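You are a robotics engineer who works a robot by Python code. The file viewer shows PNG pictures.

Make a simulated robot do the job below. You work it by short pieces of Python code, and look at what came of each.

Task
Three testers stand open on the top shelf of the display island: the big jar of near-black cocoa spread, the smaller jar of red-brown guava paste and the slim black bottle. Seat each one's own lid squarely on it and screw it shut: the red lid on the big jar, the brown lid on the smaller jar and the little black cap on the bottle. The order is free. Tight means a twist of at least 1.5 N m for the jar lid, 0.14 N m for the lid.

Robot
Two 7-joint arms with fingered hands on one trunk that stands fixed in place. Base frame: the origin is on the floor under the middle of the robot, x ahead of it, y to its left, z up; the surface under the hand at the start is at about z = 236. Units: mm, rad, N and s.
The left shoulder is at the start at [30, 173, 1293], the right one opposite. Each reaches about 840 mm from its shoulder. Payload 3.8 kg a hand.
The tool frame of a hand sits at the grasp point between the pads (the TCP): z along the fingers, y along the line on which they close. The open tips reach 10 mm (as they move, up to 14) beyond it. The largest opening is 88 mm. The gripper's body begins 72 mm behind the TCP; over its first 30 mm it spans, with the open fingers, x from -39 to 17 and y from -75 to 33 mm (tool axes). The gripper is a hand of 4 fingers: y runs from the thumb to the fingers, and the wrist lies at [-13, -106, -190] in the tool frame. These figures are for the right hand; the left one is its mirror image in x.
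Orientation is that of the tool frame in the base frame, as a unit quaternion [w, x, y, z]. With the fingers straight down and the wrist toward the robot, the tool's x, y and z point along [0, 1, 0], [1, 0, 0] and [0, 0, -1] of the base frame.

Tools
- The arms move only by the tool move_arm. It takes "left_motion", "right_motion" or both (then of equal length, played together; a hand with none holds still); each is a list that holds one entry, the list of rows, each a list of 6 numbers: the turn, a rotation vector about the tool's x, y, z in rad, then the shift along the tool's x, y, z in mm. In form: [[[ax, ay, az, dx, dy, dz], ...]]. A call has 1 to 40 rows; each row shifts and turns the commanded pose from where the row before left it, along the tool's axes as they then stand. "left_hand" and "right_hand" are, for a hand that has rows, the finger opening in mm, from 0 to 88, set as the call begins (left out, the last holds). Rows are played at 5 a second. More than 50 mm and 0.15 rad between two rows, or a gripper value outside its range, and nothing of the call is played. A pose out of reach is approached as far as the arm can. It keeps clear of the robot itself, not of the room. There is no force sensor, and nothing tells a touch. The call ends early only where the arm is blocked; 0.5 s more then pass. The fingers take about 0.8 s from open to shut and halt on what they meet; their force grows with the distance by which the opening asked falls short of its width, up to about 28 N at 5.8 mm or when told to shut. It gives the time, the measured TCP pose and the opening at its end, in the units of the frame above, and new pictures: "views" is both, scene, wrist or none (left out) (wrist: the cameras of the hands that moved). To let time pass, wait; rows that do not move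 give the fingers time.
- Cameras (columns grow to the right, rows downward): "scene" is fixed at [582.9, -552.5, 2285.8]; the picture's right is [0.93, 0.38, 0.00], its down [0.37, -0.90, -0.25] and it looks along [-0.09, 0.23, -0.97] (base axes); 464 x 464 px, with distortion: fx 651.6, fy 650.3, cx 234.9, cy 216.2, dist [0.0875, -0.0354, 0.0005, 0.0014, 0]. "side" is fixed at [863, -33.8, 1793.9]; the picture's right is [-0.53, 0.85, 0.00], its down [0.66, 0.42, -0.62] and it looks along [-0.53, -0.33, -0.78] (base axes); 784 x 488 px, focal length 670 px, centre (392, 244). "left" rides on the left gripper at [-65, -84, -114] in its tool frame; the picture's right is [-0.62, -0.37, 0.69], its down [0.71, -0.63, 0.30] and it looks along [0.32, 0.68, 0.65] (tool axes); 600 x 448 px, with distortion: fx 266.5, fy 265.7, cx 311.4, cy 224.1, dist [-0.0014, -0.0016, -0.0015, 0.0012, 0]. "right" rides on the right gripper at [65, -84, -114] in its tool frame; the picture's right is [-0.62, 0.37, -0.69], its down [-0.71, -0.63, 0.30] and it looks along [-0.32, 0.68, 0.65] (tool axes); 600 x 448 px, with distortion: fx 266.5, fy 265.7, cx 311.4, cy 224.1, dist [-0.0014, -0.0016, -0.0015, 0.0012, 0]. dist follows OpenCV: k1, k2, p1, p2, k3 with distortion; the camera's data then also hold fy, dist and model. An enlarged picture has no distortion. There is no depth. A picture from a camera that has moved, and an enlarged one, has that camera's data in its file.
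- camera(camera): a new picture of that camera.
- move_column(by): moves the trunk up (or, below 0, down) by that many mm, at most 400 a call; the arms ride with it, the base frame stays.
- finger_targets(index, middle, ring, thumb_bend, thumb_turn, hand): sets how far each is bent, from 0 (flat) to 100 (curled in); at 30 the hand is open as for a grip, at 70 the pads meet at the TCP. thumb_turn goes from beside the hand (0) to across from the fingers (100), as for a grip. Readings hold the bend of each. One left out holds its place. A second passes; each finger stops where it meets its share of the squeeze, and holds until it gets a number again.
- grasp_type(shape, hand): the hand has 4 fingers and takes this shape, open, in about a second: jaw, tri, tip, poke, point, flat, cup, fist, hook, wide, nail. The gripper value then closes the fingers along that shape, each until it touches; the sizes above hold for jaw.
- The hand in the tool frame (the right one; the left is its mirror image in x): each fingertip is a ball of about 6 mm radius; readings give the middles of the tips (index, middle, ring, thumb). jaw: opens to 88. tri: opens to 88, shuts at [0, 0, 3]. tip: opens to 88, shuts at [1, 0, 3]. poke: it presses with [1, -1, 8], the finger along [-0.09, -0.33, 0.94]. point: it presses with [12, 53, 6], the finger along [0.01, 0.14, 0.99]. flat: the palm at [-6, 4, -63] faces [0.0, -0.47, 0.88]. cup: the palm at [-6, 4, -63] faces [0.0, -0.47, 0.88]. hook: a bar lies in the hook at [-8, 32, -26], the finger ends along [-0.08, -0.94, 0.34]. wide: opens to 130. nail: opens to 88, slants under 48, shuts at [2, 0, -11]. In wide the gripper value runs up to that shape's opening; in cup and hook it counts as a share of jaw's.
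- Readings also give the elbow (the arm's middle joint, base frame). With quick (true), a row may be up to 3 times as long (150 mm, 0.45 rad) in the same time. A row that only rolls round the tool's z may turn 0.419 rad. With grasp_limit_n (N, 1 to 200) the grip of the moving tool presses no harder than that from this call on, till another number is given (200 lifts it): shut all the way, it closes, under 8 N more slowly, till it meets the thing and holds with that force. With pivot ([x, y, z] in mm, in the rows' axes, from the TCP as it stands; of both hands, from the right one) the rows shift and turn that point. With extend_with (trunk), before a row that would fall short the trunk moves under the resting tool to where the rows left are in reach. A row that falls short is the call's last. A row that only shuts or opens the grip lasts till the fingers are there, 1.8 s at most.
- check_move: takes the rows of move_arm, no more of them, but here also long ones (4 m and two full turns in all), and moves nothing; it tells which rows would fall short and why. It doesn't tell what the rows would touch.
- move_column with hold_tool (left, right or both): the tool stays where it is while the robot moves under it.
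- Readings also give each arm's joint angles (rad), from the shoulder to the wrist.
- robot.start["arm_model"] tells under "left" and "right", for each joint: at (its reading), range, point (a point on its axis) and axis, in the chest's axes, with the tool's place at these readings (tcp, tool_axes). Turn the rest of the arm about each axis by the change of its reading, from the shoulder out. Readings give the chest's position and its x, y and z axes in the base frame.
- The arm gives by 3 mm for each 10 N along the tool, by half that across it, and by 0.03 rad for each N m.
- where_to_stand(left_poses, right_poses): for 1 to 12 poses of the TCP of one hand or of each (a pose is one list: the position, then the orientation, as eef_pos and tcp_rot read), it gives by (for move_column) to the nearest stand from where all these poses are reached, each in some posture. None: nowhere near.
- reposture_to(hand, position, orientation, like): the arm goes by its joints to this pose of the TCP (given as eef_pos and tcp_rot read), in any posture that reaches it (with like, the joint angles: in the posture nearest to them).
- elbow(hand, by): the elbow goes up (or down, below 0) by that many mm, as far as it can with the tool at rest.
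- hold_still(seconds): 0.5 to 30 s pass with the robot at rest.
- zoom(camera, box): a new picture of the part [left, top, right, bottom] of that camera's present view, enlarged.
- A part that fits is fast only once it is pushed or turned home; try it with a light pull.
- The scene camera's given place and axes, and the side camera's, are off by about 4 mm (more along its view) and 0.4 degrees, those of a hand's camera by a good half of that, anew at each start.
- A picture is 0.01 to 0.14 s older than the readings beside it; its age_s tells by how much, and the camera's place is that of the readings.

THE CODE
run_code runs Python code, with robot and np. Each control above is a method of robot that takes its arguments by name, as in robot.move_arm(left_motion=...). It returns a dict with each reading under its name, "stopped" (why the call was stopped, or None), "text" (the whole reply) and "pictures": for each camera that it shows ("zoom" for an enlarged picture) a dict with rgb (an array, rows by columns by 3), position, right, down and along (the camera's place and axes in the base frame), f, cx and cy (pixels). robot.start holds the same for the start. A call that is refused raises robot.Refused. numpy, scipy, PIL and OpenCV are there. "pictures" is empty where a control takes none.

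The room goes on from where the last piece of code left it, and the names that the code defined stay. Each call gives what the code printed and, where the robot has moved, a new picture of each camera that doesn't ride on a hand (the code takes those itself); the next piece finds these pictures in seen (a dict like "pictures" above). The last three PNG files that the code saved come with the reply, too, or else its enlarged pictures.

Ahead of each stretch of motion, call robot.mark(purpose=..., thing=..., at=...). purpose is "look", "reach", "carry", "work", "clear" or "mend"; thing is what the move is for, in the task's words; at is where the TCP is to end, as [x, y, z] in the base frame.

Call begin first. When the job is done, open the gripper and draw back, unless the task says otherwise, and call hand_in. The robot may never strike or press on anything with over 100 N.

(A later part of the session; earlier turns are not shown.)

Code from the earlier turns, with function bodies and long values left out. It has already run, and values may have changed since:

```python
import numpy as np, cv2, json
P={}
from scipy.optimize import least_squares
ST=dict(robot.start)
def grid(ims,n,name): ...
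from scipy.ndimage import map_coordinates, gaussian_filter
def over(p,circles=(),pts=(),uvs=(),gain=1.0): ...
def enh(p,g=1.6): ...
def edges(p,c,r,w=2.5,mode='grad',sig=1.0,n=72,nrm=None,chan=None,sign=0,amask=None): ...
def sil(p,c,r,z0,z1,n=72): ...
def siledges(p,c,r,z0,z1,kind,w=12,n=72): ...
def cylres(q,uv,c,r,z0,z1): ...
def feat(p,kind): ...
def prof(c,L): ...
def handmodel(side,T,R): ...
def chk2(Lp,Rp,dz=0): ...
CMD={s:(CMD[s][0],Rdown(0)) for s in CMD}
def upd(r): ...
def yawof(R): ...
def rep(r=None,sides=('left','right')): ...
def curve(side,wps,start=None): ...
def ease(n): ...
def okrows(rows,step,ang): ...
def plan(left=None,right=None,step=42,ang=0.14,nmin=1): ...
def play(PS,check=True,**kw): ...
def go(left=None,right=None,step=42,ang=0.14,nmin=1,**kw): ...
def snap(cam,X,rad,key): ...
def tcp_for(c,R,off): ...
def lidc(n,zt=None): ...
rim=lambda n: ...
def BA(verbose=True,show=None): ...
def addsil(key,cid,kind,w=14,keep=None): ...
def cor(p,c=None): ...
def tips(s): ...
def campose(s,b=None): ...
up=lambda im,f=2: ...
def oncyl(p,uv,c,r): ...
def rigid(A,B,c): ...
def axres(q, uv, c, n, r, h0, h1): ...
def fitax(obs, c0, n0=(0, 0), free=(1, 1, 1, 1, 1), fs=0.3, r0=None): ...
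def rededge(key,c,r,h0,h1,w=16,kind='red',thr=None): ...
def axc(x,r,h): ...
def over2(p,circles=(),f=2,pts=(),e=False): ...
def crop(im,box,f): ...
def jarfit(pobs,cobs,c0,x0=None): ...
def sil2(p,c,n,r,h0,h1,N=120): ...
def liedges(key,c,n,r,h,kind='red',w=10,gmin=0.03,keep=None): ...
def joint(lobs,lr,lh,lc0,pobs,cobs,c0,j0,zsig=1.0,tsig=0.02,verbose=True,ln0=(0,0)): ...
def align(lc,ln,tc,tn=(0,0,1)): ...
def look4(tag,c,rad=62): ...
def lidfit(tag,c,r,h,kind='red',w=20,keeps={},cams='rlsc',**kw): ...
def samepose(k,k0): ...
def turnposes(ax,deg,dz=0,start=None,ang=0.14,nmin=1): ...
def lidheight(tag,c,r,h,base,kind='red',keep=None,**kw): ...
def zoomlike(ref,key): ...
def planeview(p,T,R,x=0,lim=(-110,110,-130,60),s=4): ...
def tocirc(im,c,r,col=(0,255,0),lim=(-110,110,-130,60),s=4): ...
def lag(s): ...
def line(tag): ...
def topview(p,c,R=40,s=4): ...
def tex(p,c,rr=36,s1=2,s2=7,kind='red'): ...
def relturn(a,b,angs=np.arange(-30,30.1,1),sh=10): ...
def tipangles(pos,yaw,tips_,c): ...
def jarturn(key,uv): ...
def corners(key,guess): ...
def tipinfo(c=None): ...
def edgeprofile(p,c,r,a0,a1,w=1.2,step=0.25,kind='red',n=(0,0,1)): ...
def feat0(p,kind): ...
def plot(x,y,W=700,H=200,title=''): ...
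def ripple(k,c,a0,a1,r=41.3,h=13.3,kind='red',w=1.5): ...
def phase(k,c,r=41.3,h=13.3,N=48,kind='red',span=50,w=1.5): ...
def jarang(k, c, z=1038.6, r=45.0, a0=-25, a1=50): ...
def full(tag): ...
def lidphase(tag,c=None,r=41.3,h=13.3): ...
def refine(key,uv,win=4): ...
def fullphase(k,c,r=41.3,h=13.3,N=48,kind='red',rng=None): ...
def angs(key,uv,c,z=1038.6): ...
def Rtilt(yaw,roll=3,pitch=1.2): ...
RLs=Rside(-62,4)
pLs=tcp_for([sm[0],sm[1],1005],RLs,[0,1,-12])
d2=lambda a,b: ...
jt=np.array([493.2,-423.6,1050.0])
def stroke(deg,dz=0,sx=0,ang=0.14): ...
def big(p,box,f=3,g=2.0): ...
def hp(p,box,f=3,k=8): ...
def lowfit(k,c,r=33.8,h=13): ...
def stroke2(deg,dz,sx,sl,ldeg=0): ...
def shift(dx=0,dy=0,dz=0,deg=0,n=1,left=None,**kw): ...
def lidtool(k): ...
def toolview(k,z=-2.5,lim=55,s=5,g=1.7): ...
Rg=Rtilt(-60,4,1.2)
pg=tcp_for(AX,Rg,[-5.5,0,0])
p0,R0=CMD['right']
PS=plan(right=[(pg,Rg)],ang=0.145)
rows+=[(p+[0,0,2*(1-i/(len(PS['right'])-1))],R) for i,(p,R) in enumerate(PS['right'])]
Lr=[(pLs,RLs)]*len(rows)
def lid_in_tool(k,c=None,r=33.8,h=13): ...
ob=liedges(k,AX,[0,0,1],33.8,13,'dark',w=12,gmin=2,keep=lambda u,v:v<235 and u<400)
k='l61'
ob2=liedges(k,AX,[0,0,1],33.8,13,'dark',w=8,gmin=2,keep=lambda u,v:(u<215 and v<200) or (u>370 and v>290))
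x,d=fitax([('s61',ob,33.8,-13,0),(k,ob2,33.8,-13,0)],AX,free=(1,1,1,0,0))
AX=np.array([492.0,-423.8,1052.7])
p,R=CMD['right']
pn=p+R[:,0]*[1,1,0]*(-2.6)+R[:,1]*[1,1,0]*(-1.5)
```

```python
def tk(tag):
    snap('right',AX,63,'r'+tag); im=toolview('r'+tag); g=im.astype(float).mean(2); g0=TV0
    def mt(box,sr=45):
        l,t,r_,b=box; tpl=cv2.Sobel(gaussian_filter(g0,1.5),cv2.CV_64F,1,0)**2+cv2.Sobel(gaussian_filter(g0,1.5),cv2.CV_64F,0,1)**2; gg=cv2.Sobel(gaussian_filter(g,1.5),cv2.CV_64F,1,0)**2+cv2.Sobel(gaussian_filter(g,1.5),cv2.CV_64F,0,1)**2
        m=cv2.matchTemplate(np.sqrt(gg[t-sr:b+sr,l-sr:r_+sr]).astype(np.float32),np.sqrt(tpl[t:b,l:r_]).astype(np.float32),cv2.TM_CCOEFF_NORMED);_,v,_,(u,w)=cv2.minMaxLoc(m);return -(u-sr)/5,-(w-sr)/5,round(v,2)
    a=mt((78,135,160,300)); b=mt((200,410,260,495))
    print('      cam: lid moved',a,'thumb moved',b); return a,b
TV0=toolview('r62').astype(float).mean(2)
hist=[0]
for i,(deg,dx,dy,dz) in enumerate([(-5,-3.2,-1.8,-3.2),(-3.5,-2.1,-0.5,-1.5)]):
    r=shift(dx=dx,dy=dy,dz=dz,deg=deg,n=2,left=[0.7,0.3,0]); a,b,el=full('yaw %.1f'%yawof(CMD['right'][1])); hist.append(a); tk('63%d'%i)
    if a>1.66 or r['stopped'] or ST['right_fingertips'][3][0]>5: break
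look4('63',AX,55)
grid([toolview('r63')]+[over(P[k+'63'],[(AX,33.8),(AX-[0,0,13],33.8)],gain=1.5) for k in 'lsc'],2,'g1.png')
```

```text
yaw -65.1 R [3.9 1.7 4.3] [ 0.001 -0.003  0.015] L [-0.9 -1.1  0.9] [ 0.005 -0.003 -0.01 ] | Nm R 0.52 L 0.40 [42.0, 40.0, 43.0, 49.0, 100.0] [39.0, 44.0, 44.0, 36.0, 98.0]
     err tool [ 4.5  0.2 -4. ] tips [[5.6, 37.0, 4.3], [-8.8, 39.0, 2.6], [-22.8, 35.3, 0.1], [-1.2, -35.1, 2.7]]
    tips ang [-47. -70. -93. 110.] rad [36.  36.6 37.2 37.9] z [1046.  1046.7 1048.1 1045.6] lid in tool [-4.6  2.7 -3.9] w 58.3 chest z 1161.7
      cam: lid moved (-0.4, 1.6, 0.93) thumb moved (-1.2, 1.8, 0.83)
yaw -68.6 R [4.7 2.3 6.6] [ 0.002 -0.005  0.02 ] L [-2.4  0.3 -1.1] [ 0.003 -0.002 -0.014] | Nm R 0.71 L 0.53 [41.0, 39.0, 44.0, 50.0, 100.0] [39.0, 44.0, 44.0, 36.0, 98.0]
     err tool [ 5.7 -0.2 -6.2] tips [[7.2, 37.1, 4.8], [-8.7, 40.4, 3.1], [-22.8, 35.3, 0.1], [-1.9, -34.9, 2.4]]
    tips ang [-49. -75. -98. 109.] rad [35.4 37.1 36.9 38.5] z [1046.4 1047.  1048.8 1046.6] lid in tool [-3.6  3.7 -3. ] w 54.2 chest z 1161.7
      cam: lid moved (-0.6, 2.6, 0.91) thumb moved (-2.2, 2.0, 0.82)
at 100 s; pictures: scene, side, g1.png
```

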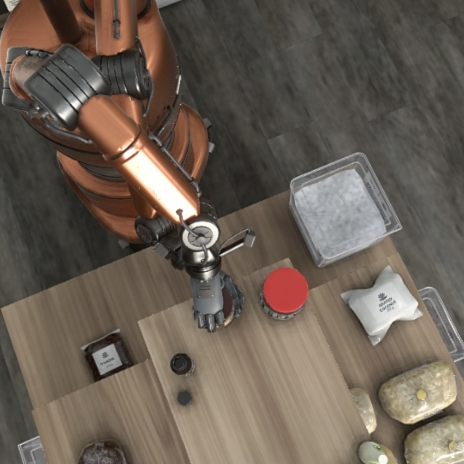

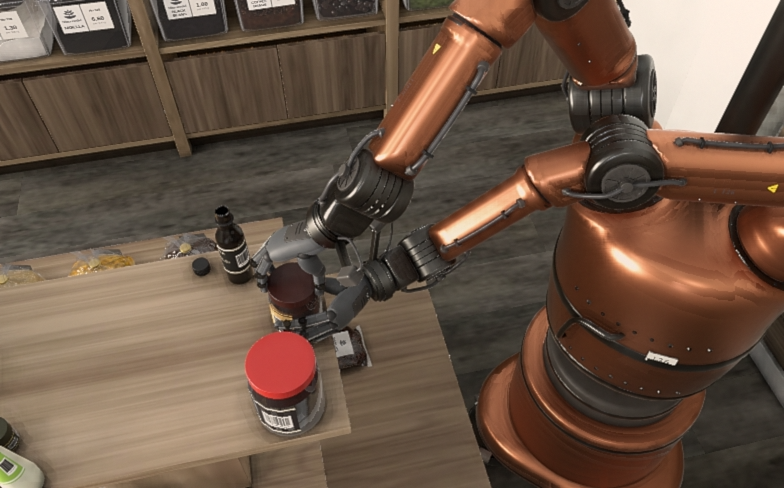

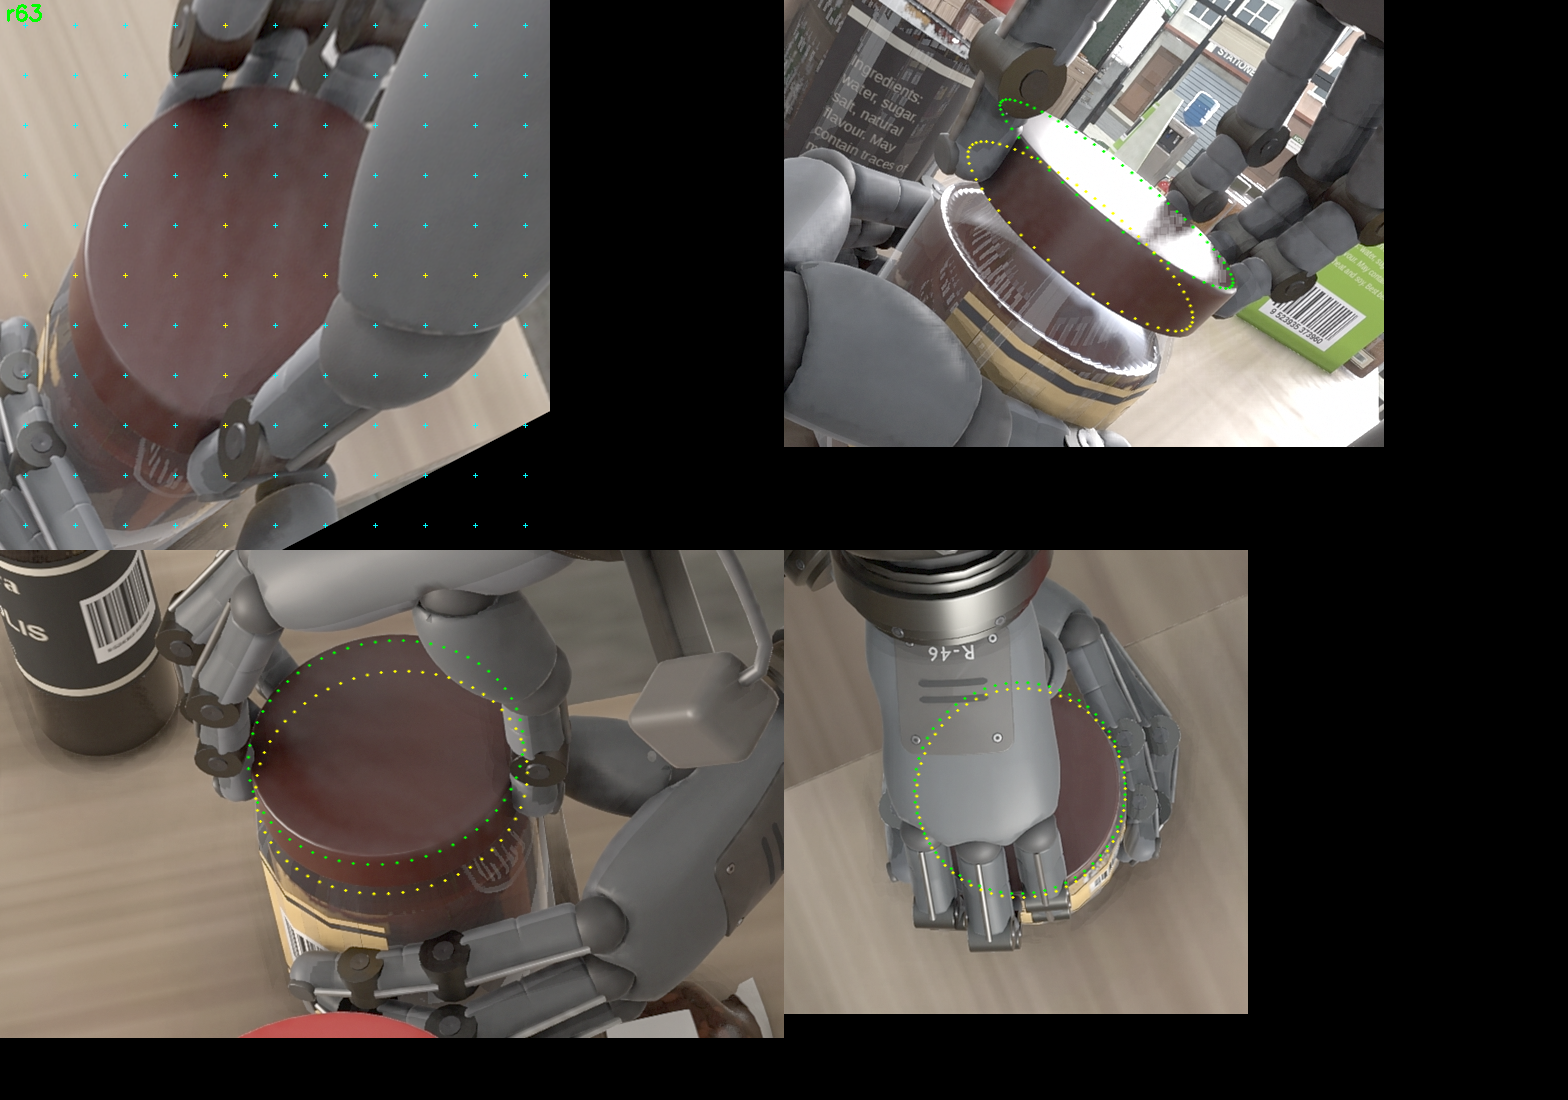

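```python
def arcfit(k,a0,a1,z,c=None,r=33.8,sign=1):
    cc=np.r_[(AX if c is None else c)[:2],z].astype(float)
    for w in (4,1.5,1.0):
        A,e=edgeprofile(P[k],cc,r,a0,a1,w=w,kind='dark',step=0.25);m=np.isfinite(e);A,e=A[m],e[m]
        if w==1.0: break
        M=np.stack([np.cos(np.radians(A)),np.sin(np.radians(A))],1); s=least_squares(lambda v:np.r_[M@v-e,0.3*v],[0,0],loss='soft_l1',f_scale=0.1).x; cc[:2]+=s
    e=e-np.polyval(np.polyfit(A-A.mean(),e,4),A-A.mean()); return A,e
res={}
for k,a0,a1,z in (('s61',-165,-60,1052.7),('s62',-175,-110,1052.7),('s63',-175,-120,1052.7),('s54',-180,-120,1054),('s55',-100,-50,1052.7),('s56',-100,-50,1052.7),('s57',-105,-65,1052.7)):
    A,e=arcfit(k,a0,a1,z);res[k]=(A,e)
    sp={N:(np.clip(e,-.12,.12)*np.exp(1j*N*np.radians(A))).mean()*2 for N in (24,32,36,40,48,64)}
    print(k,e.std().round(3),{N:(round(float(np.degrees(np.angle(v))/N%(360/N)),1),round(float(abs(v)),3)) for N,v in sp.items()})
```

```text
s61 0.232 {24: (10.3, 0.008), 32: (10.1, 0.005), 36: (3.3, 0.006), 40: (4.8, 0.007), 48: (0.9, 0.031), 64: (3.3, 0.011)}
s62 0.278 {24: (11.4, 0.024), 32: (3.5, 0.022), 36: (6.3, 0.009), 40: (7.5, 0.015), 48: (1.0, 0.034), 64: (0.2, 0.004)}
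s63 0.338 {24: (12.8, 0.009), 32: (4.6, 0.034), 36: (6.1, 0.035), 40: (7.9, 0.025), 48: (3.9, 0.019), 64: (1.3, 0.027)}
s54 0.139 {24: (1.6, 0.063), 32: (2.4, 0.015), 36: (0.7, 0.014), 40: (5.0, 0.037), 48: (7.1, 0.007), 64: (4.4, 0.012)}
s55 0.221 {24: (14.4, 0.039), 32: (4.1, 0.052), 36: (5.8, 0.019), 40: (7.9, 0.018), 48: (5.6, 0.037), 64: (0.1, 0.021)}
s56 0.147 {24: (11.6, 0.057), 32: (8.7, 0.048), 36: (7.3, 0.029), 40: (6.9, 0.012), 48: (3.3, 0.015), 64: (4.3, 0.013)}
s57 0.048 {24: (5.1, 0.023), 32: (2.7, 0.033), 36: (2.7, 0.024), 40: (4.6, 0.007), 48: (5.9, 0.019), 64: (0.2, 0.012)}
at 100 s; pictures: none, as the robot has not moved
```

```python
ims=[]
for k,a0,a1,z in (('s61',-155,-62,1052.7),('s62',-158,-120,1052.7),('s63',-158,-122,1052.7),('s54',-200,-130,1054),('s55',-100,-62,1052.7),('s56',-100,-62,1052.7)):
    A,e=arcfit(k,a0,a1,z); ims.append(plot(A,np.clip(gaussian_filter(e,2),-.15,.15),title=k))
grid(ims,2,'g1.png')
ims=[]
for k in ('l55','l56','l57','l58','l59','l60','l61','l62','l63'):
    pass
grid([np.clip((P[k]['rgb']/255.)**(1/1.5)*255,0,255).astype(np.uint8) for k in ('s62','s63')],2,'g2.png')
```

```text
at 100 s; pictures: g1.png, g2.png
```

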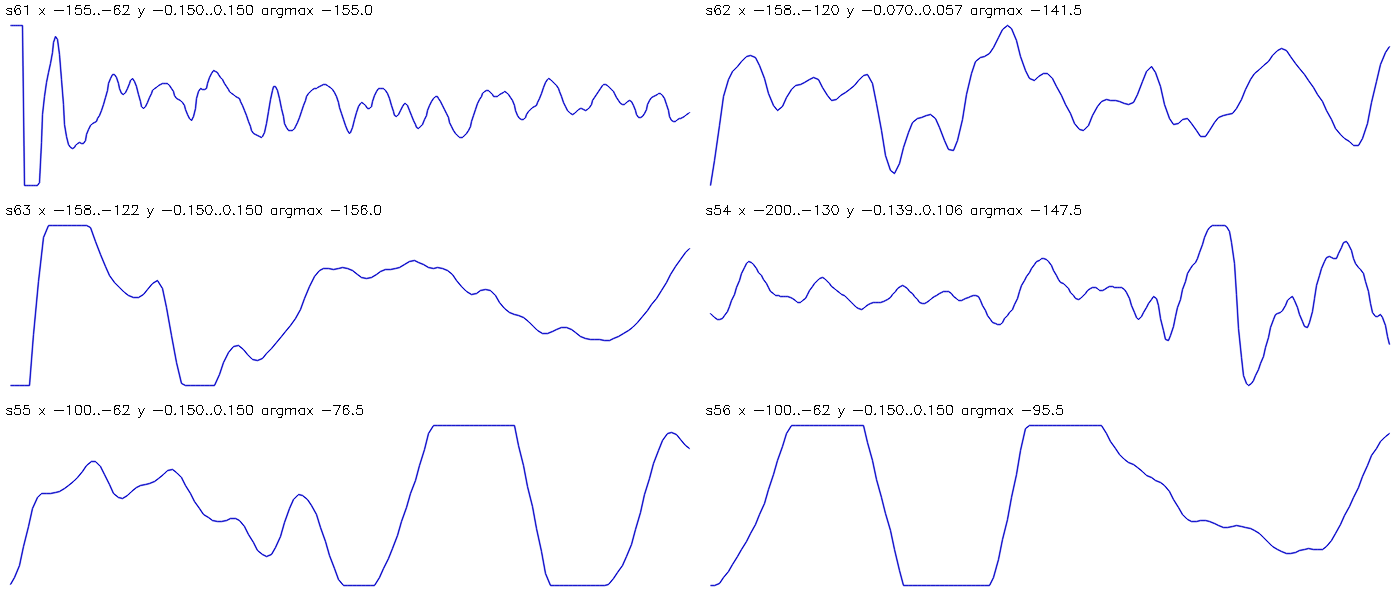

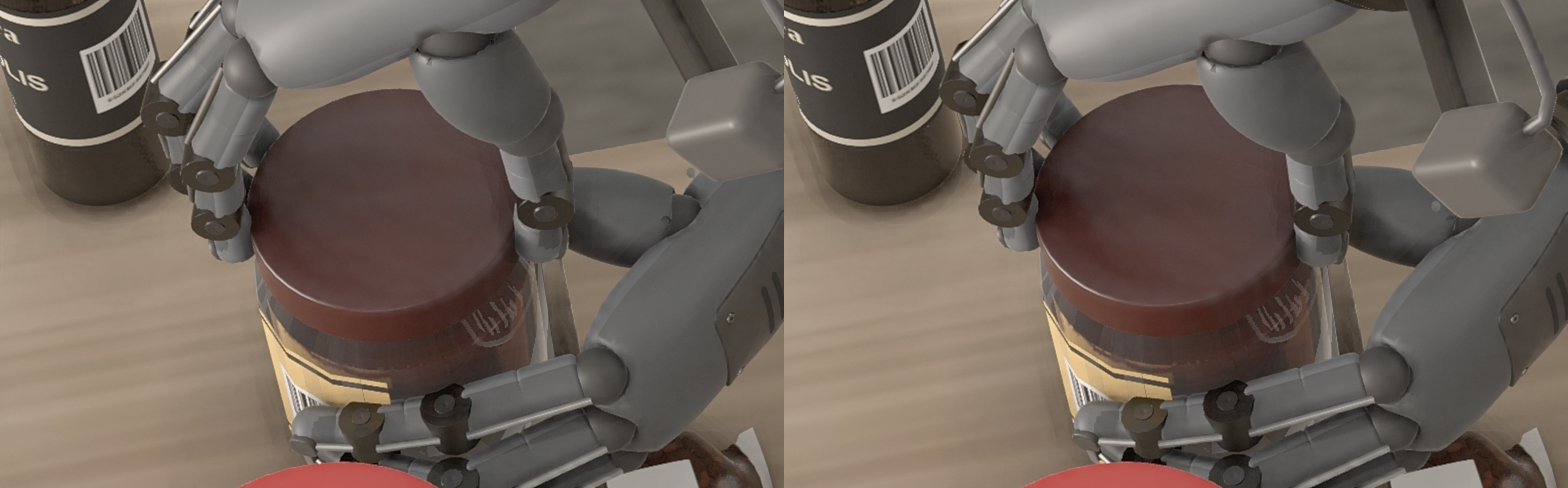

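```python
def ph(k,a0,a1,z=1052.7):
    A,e=arcfit(k,a0,a1,z); v=(np.clip(e,-.09,.09)*np.exp(1j*48*np.radians(A))).mean()*2; return v,e.std()
fm=lambda v:(round(float(np.degrees(np.angle(v))/48%7.5),1),round(float(abs(v)),3))
for k,a0,a1 in (('s61',-148,-64),('s61',-148,-100),('s62',-150,-100),('s63',-147,-100)):
    v,s=ph(k,a0,a1); print(k,fm(v),round(s,3))
def phase_now(a0,a1,n=6):
    V=[]
    for i in range(n):
        snap('side',AX+[np.random.uniform(-6,6),np.random.uniform(-6,6),-8],50+i*1.3,'tmp'); v,s=ph('tmp',a0,a1); V.append(v)
    print([fm(v) for v in V],'mean',fm(np.mean(V))); return np.mean(V)
phase_now(-147,-100)
def labelend(k):
    # right end of the yellow label seen by the side camera
    p=P[k];q=cor(p);x,d=fitax([(k,liedges(k,AX,[0,0,1],33.8,13,'dark',w=14,gmin=2,keep=lambda u,v:v<140 and 290<u<400),33.8,-13,0)],AX,free=(1,1,0,0,0))
    im=p['rgb'].astype(float);Y=(im[:,:,0]-im[:,:,2]>55)&(im[:,:,1]>110);rows=range(384,392)
    us=[np.max(np.where(Y[v,330:420])[0])+330 for v in range(378,404) if Y[v,330:420].any()]
    return np.percentile(us,80),x[:2]
for k in ('s61','s62','s63'): print(k,labelend(k))
```

```text
s61 (0.9, 0.027) 0.037
s61 (1.0, 0.027) 0.04
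s62 (0.8, 0.037) 0.043
s63 (6.5, 0.013) 0.034
[(7.1, 0.023), (6.6, 0.014), (7.2, 0.024), (6.3, 0.033), (6.9, 0.026), (7.0, 0.03)] mean (6.8, 0.024)
s61 (np.float64(391.0), array([ 491.5 , -424.11]))
s62 (np.float64(388.0), array([ 491.65, -424.27]))
s63 (np.float64(385.0), array([ 490.37, -424.81]))
at 100 s; pictures: 921_zoom.png, 923_zoom.png, 925_zoom.png
```

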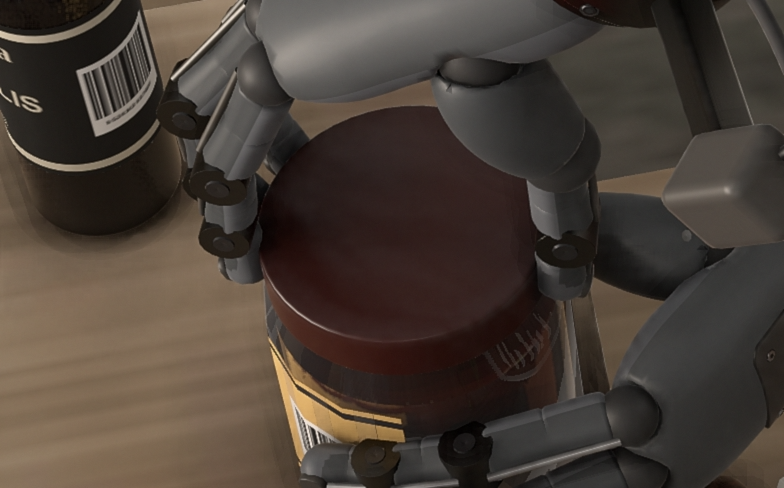

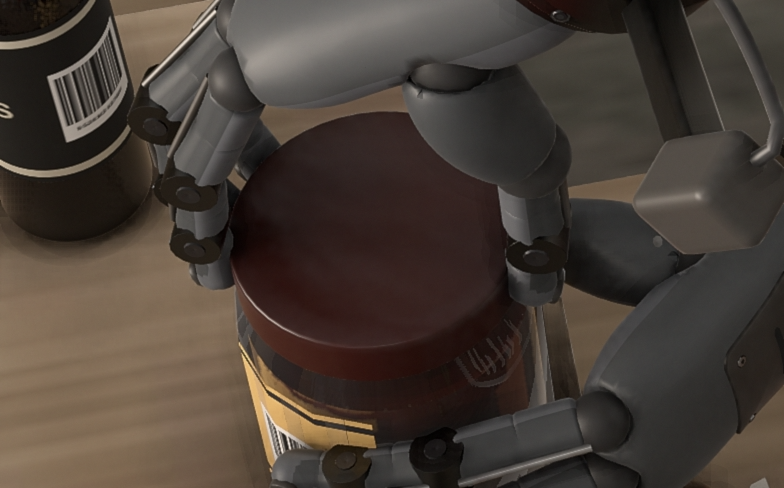

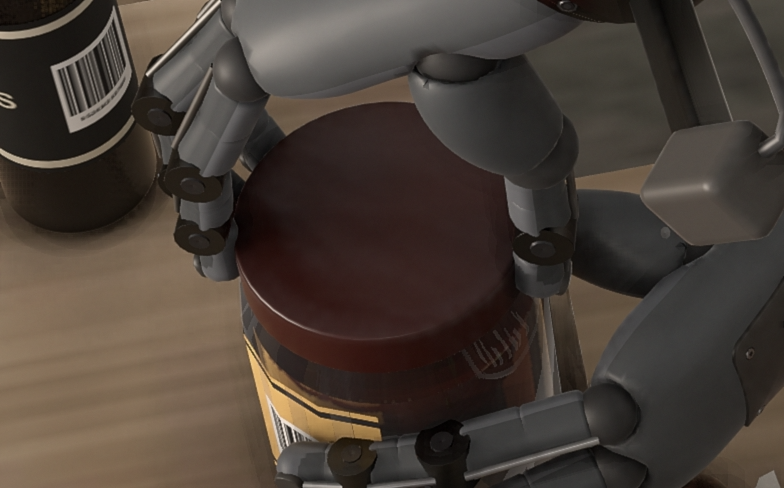

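```python
for i,(deg,dx,dy,dz) in enumerate([(-4,-1.2,0,-0.8),(-3.5,-1.2,0,0),(-3,-1.0,0,0)]):
    r=shift(dx=dx,dy=dy,dz=dz,deg=deg,n=1,left=[0.6,0.2,0]); a,b,el=full('yaw %.1f'%yawof(CMD['right'][1])); hist.append(a); tk('64%d'%i)
    if a>1.72 or r['stopped'] or ST['right_fingertips'][3][0]>4 or a<hist[-2]-0.2: break
look4('64',AX,55)
grid([toolview('r64')]+[over(P[k+'64'],[(AX,33.8),(AX-[0,0,13],33.8)],gain=1.5) for k in 'lsc'],2,'g1.png')
```

```text
yaw -72.6 R [5.2 2.1 7.2] [-0.002 -0.004  0.027] L [-3.4  0.1 -0.9] [ 0.006 -0.004 -0.019] | Nm R 0.94 L 0.70 [41.0, 39.0, 44.0, 50.0, 100.0] [40.0, 44.0, 44.0, 36.0, 98.0]
     err tool [ 6.1 -0.1 -6.8] tips [[8.6, 37.2, 4.2], [-8.7, 40.4, 3.1], [-22.8, 35.3, 0.1], [-2.7, -35.7, 1.6]]
    tips ang [ -52.  -80. -103.  108.] rad [35.7 37.2 37.4 39.3] z [1047.  1047.  1048.8 1047. ] lid in tool [-2.7  3.7 -3.1] w 53.9 chest z 1161.7
      cam: lid moved (-0.6, 3.4, 0.87) thumb moved (-3.0, 2.0, 0.78)
yaw -76.1 R [5.1 1.8 7.7] [ 0.   -0.01  0.04] L [-3.8 -0.4 -0.8] [ 0.004 -0.007 -0.029] | Nm R 1.35 L 1.02 [42.0, 39.0, 44.0, 52.0, 100.0] [40.0, 45.0, 45.0, 36.0, 98.0]
     err tool [ 6.  -0.2 -7.3] tips [[7.8, 36.7, 2.6], [-8.7, 40.4, 3.1], [-22.8, 35.3, 0.1], [-0.5, -34.0, 3.0]]
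    tips ang [ -58.  -84. -108.  104.] rad [34.3 37.3 37.9 37.7] z [1049.1 1047.4 1049.1 1046.4] lid in tool [-1.4  3.9 -2.5] w 52.5 chest z 1161.7
      cam: lid moved (-0.6, 4.0, 0.84) thumb moved (-1.6, 2.4, 0.74)
yaw -79.1 R [4.6 0.9 7.3] [-0.001 -0.008  0.042] L [-4.5 -0.6 -0.7] [ 0.006 -0.009 -0.033] | Nm R 1.42 L 1.15 [41.0, 39.0, 44.0, 53.0, 99.0] [40.0, 46.0, 45.0, 36.0, 98.0]
     err tool [ 5.2  0.3 -6.9] tips [[7.8, 36.7, 2.6], [-8.7, 40.4, 3.1], [-22.8, 35.3, 0.1], [0.5, -33.3, 3.7]]
    tips ang [ -64.  -90. -112.  102.] rad [34.3 38.1 39.3 36.5] z [1048.7 1047.  1048.7 1045.4] lid in tool [ 0.4  3.4 -2.8] w 51.9 chest z 1161.8
      cam: lid moved (-0.2, 4.6, 0.82) thumb moved (-0.2, 2.8, 0.67)
at 102 s; pictures: scene, side, g1.png
```

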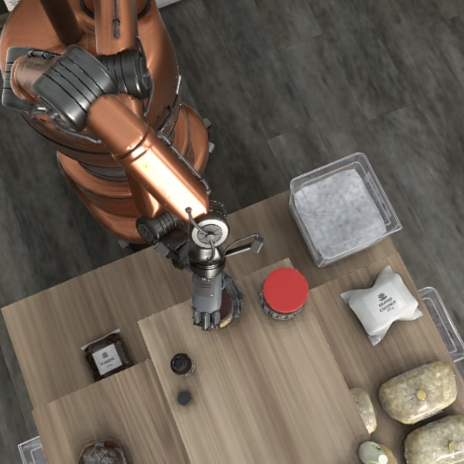

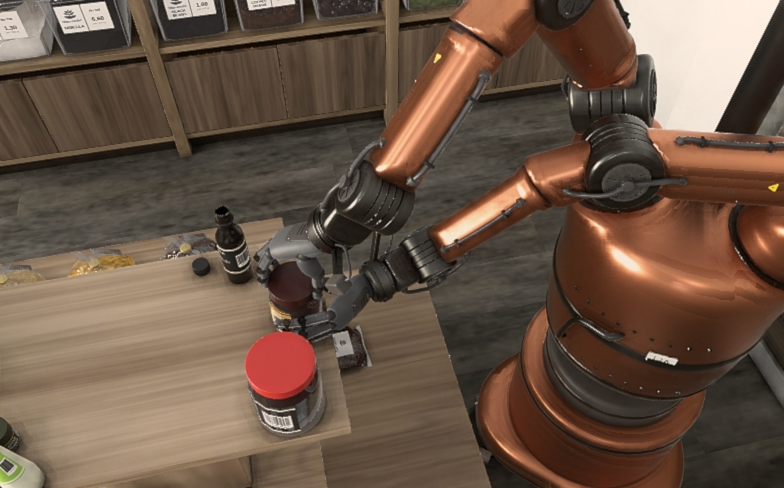

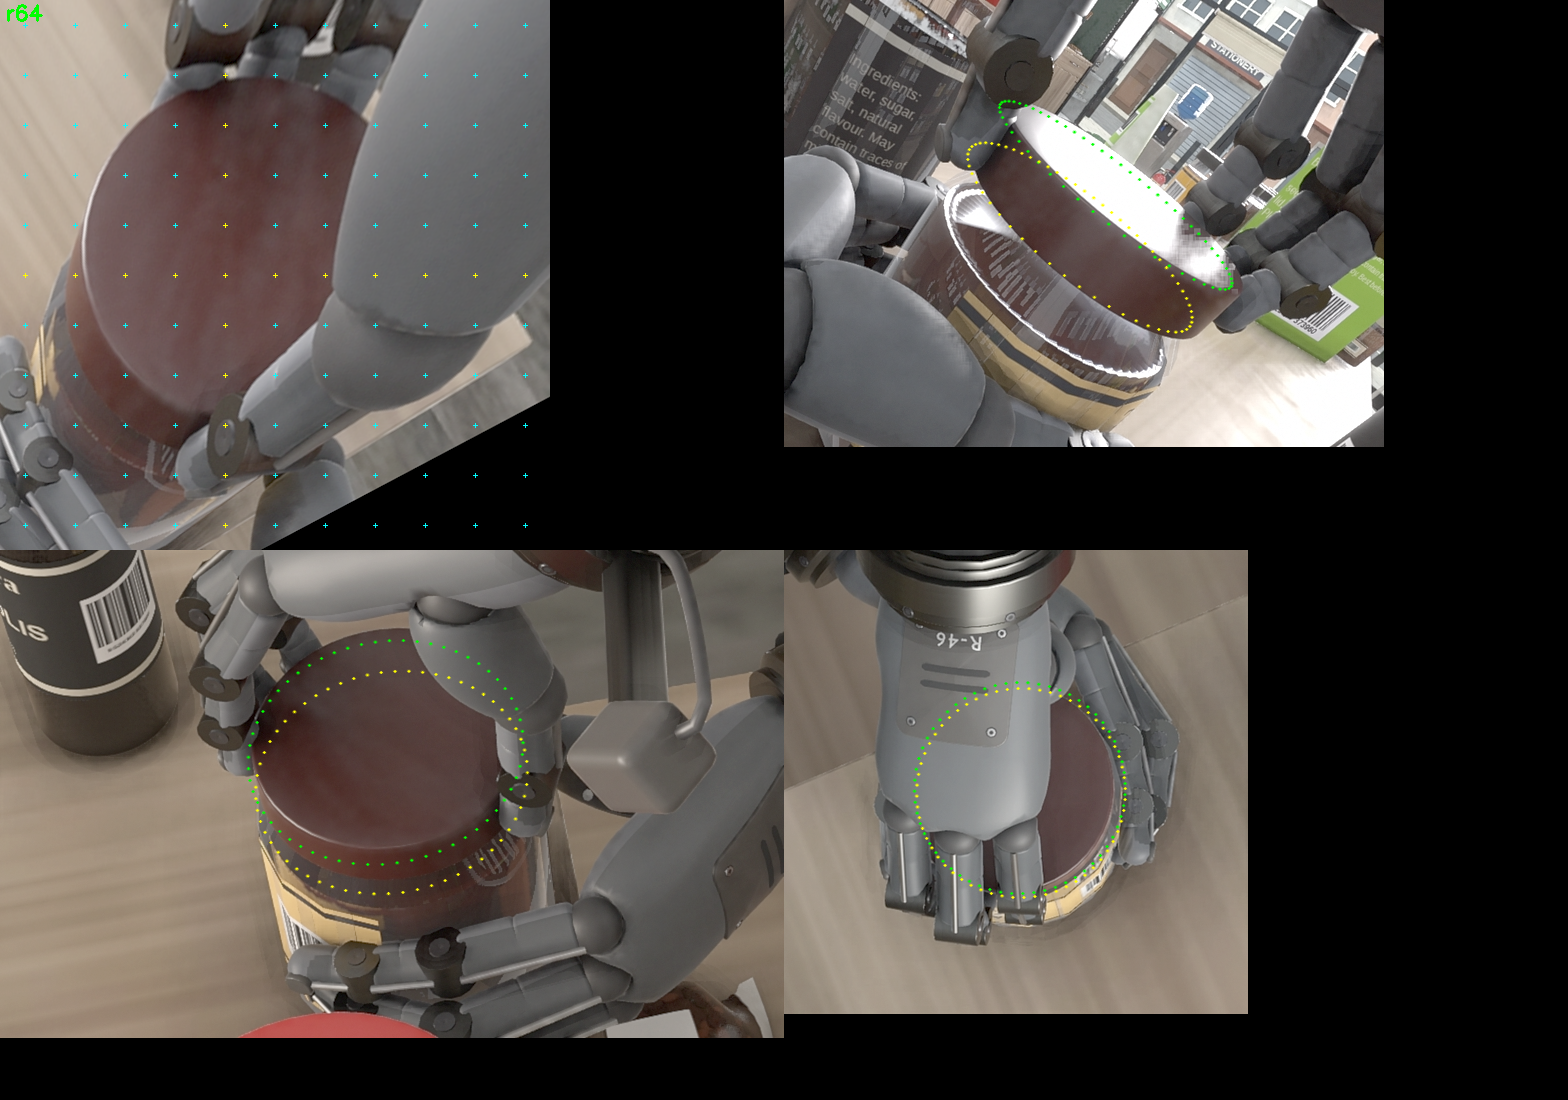

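```python
v0=phase_now(-146,-100,4)
for i,(deg,dx,dy,dz) in enumerate([(-2.4,-2.0,0.5,-0.5),(-2.2,-1.8,0.5,0)]):
    r=shift(dx=dx,dy=dy,dz=dz,deg=deg,n=1,left=[1.2,0.2,0]); a,b,el=full('yaw %.1f'%yawof(CMD['right'][1])); hist.append(a); tk('65%d'%i)
    if a>1.8 or r['stopped'] or ST['right_fingertips'][3][0]>4 or a<hist[-2]-0.2: break
look4('65',AX,55)
grid([toolview('r65')]+[over(P[k+'65'],[(AX,33.8),(AX-[0,0,13],33.8)],gain=1.5) for k in 'lsc'],2,'g1.png')
```

```text
[(3.3, 0.031), (5.1, 0.005), (3.0, 0.01), (3.5, 0.033)] mean (3.4, 0.018)
yaw -81.5 R [6.5 0.5 7.7] [-0.002 -0.007  0.047] L [-5.6 -1.  -0.6] [ 0.007 -0.009 -0.034] | Nm R 1.61 L 1.19 [41.0, 39.0, 44.0, 53.0, 99.0] [40.0, 46.0, 45.0, 36.0, 98.0]
     err tool [ 7.   1.  -7.2] tips [[8.7, 38.4, 2.8], [-8.7, 40.4, 3.1], [-22.5, 35.9, 0.5], [1.5, -34.6, 3.2]]
    tips ang [ -66.  -92. -113.   99.] rad [37.1 39.2 40.6 36.9] z [1048.5 1046.9 1048.3 1045.8] lid in tool [ 0.6  2.4 -2.9] w 52.1 chest z 1161.8
      cam: lid moved (0.4, 5.2, 0.8) thumb moved (0.0, 2.6, 0.65)
yaw -83.7 R [5.7 1.5 7.7] [-0.002 -0.007  0.049] L [-7.  -1.8  0.3] [ 0.005 -0.008 -0.038] | Nm R 1.68 L 1.32 [41.0, 39.0, 44.0, 53.0, 98.0] [41.0, 47.0, 46.0, 36.0, 99.0]
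     err tool [ 6.4 -0.4 -7.2] tips [[8.7, 38.4, 2.8], [-8.7, 40.4, 3.1], [-21.5, 34.9, 1.1], [1.5, -34.6, 3.2]]
    tips ang [ -71.  -98. -118.  101.] rad [35.7 38.8 39.8 37.8] z [1048.5 1046.9 1047.8 1045.8] lid in tool [ 2.9  3.3 -2.7] w 52.7 chest z 1161.8
      cam: lid moved (2.0, 5.4, 0.77) thumb moved (0.6, 2.8, 0.66)
at 103 s; pictures: scene, side, g1.png
```

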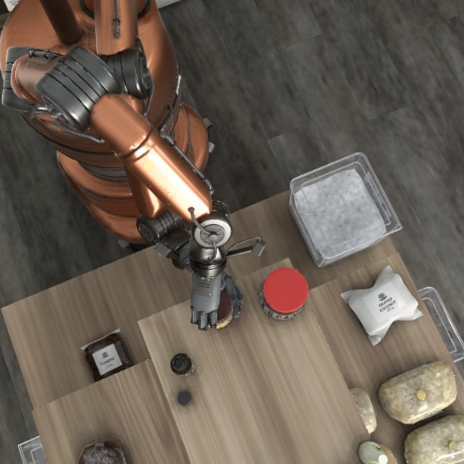

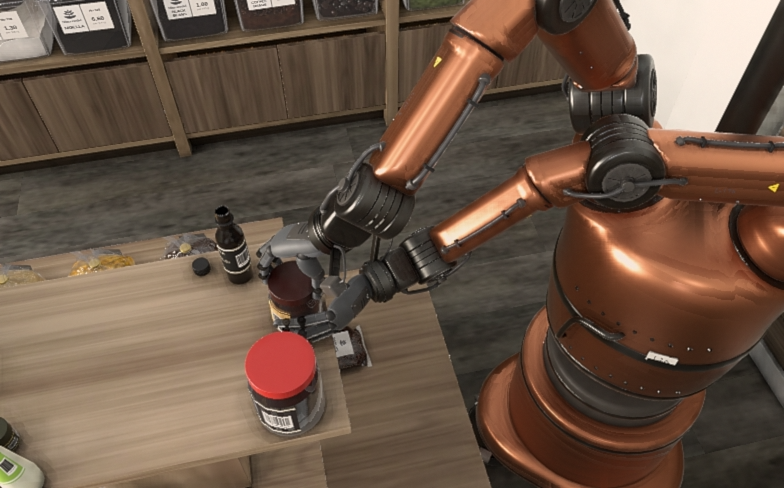

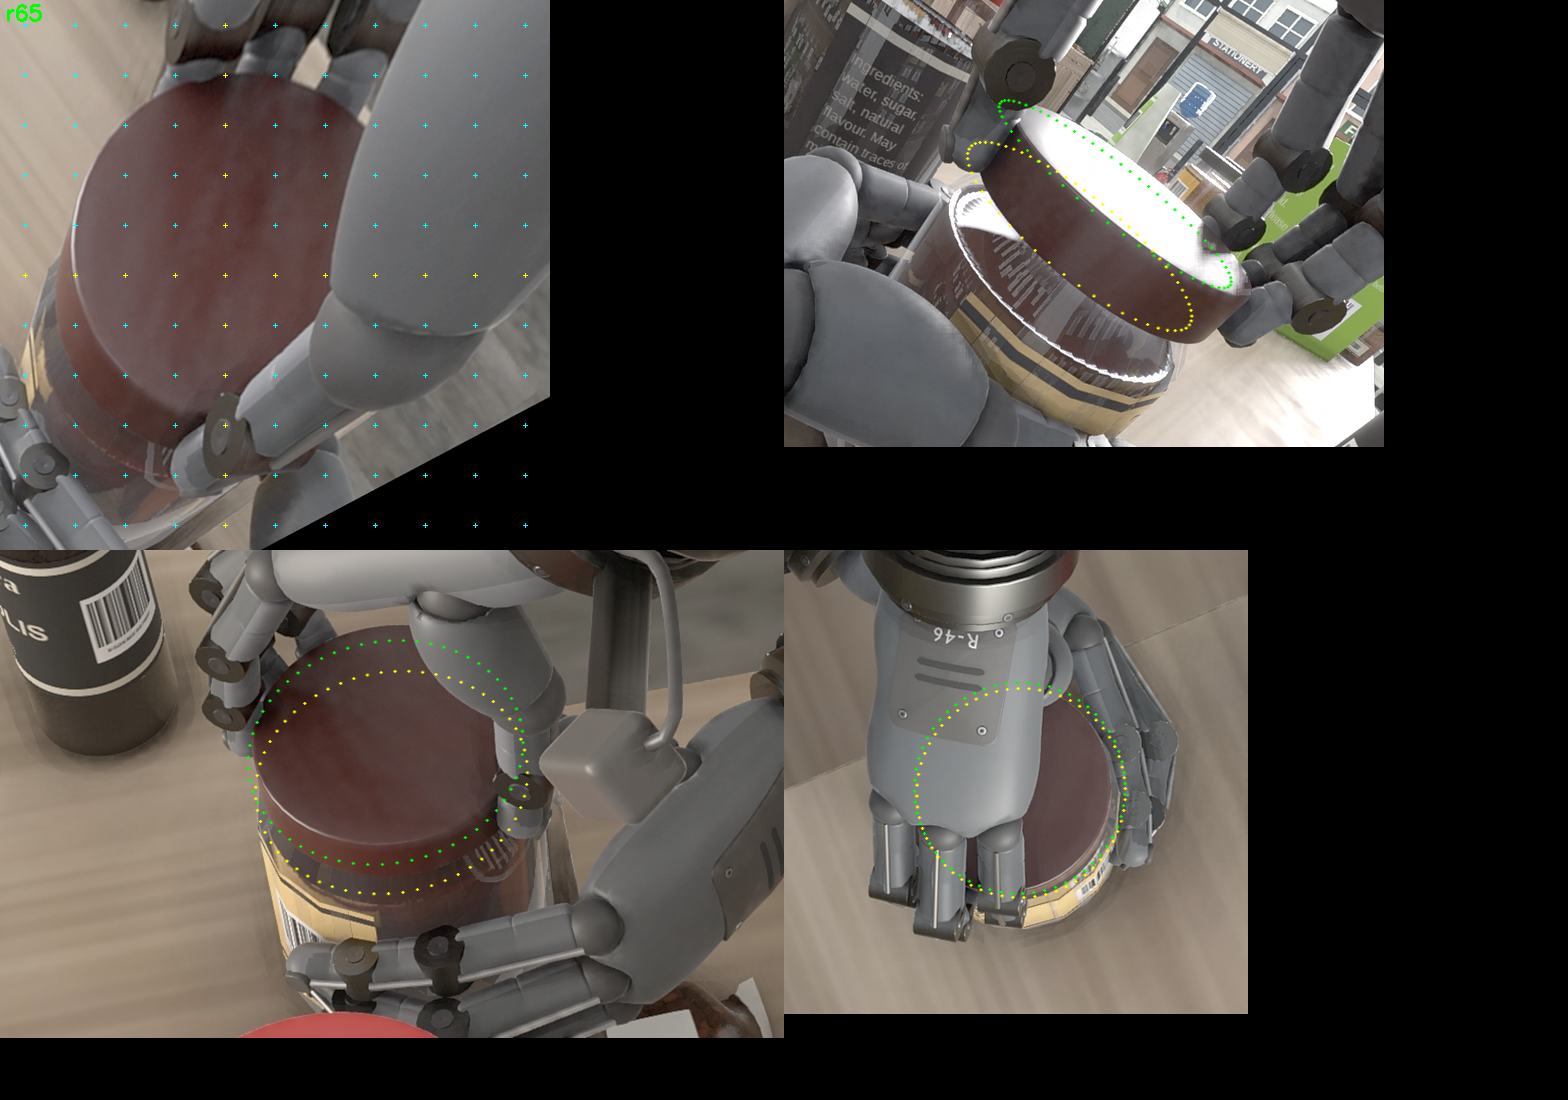

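```python
v1=phase_now(-146,-112,8)
def lab(k):
    return up(crop(np.clip((P[k]['rgb']/255.)**(1/1.3)*255,0,255).astype(np.uint8),(250,300,420,420),2),2)
grid([lab(k) for k in ('s62','s63','s64','s65')],2,'g1.png')
def labl(k): return crop(np.clip((P[k]['rgb']/255.)**(1/1.3)*255,0,255).astype(np.uint8),(150,270,400,440),3)
grid([labl(k) for k in ('l62','l63','l64','l65')],2,'g2.png')
```

```text
[(3.2, 0.039), (0.9, 0.041), (2.4, 0.059), (3.9, 0.048), (2.4, 0.06), (2.3, 0.015), (1.5, 0.036), (5.4, 0.024)] mean (2.5, 0.024)
at 103 s; pictures: g1.png, g2.png
```

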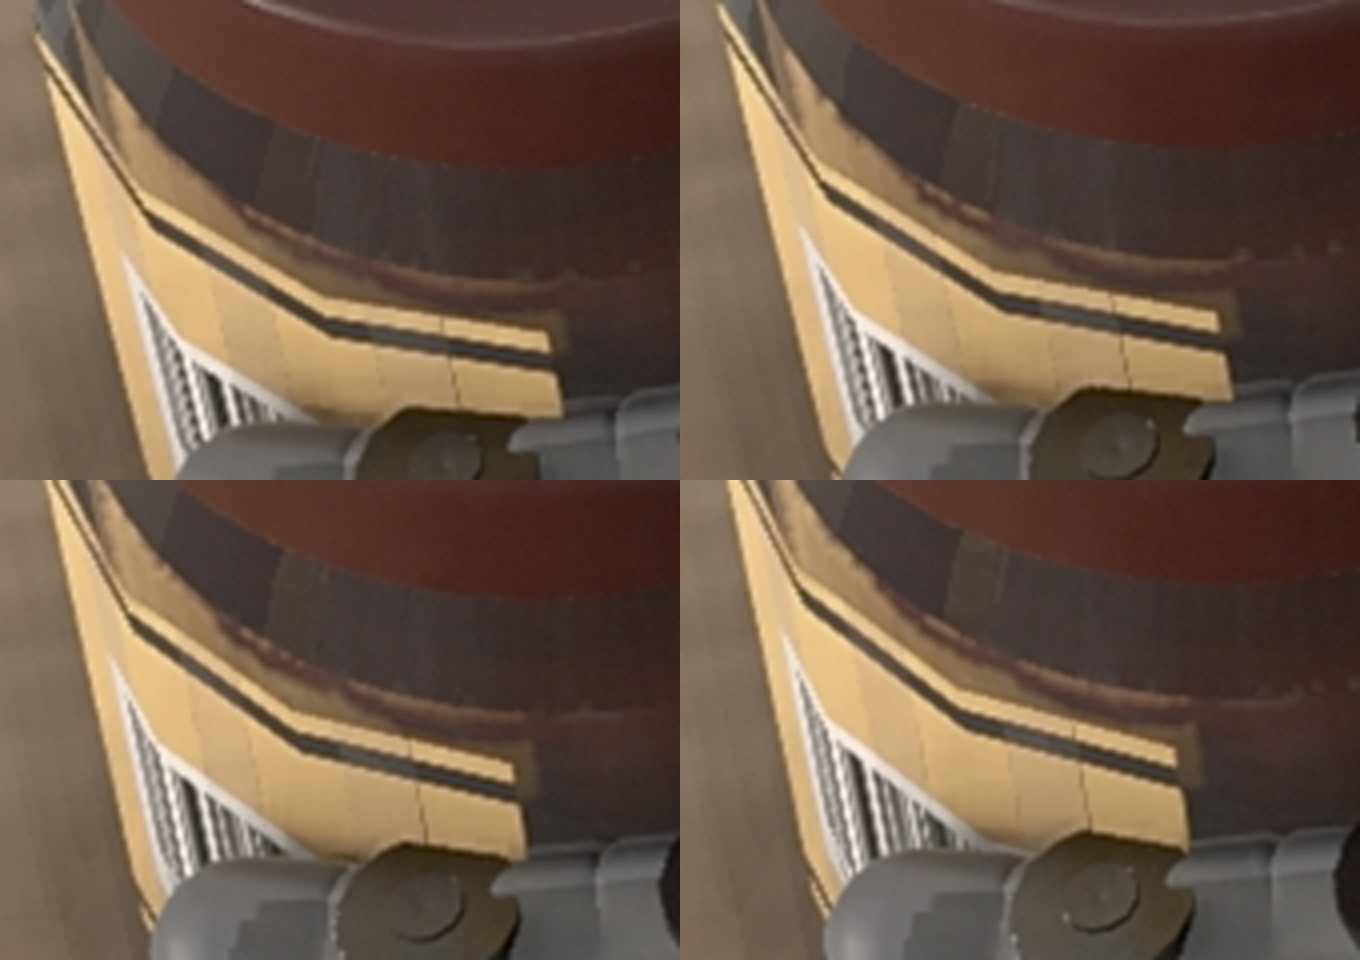

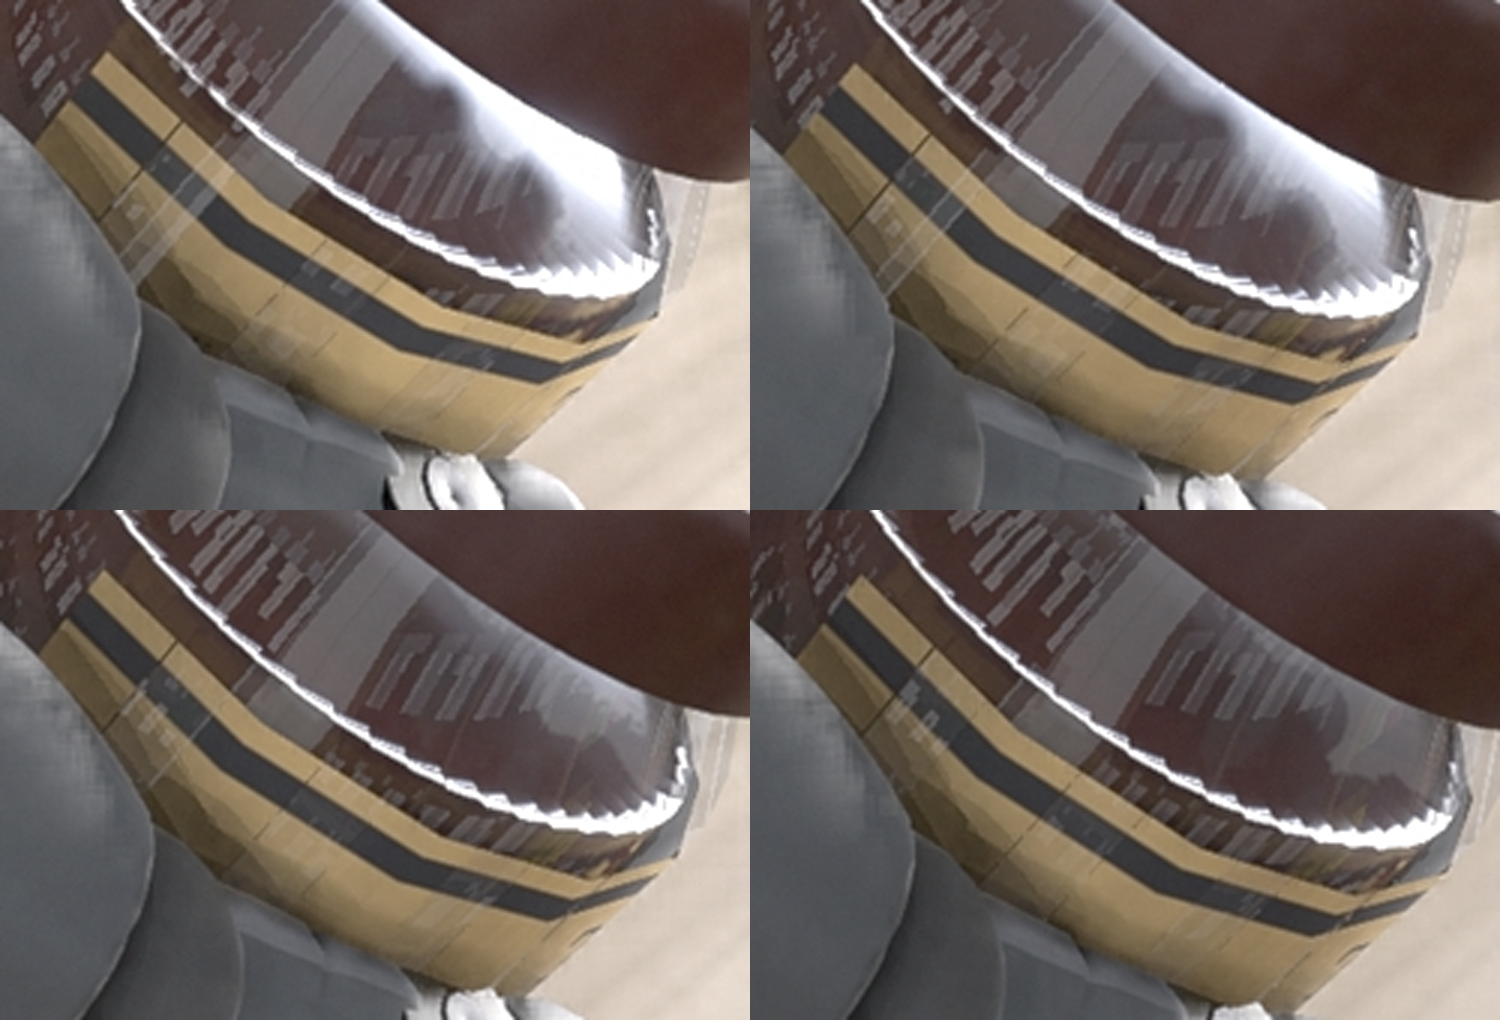

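```python
r=shift(dx=-0.6,dy=0.6,dz=0,deg=-3.0,n=1); a,b,el=full('yaw %.1f'%yawof(CMD['right'][1])); hist.append(a); tk('660')
look4('66',AX,55)
grid([toolview('r66')]+[over(P[k+'66'],[(AX,33.8),(AX-[0,0,13],33.8)],gain=1.5) for k in 'lsc'],2,'g1.png')
```

```text
yaw -86.7 R [ 6.3 -0.2  7.1] [-0.003 -0.009  0.049] L [-7.  -1.8  0.4] [ 0.003 -0.003 -0.039] | Nm R 1.68 L 1.36 [40.0, 39.0, 44.0, 53.0, 98.0] [41.0, 47.0, 46.0, 36.0, 99.0]
     err tool [ 6.8  1.1 -6.6] tips [[7.3, 39.1, 3.3], [-8.7, 40.4, 3.1], [-21.5, 34.9, 1.1], [1.7, -34.4, 3.1]]
    tips ang [ -77. -100. -120.   98.] rad [38.2 40.9 41.6 35.6] z [1047.3 1046.3 1047.2 1045.3] lid in tool [ 3.3  1.3 -3.3] w 52.5 chest z 1163.5
      cam: lid moved (1.4, 5.4, 0.68) thumb moved (0.8, 2.6, 0.66)
at 104 s; pictures: scene, side, g1.png
```

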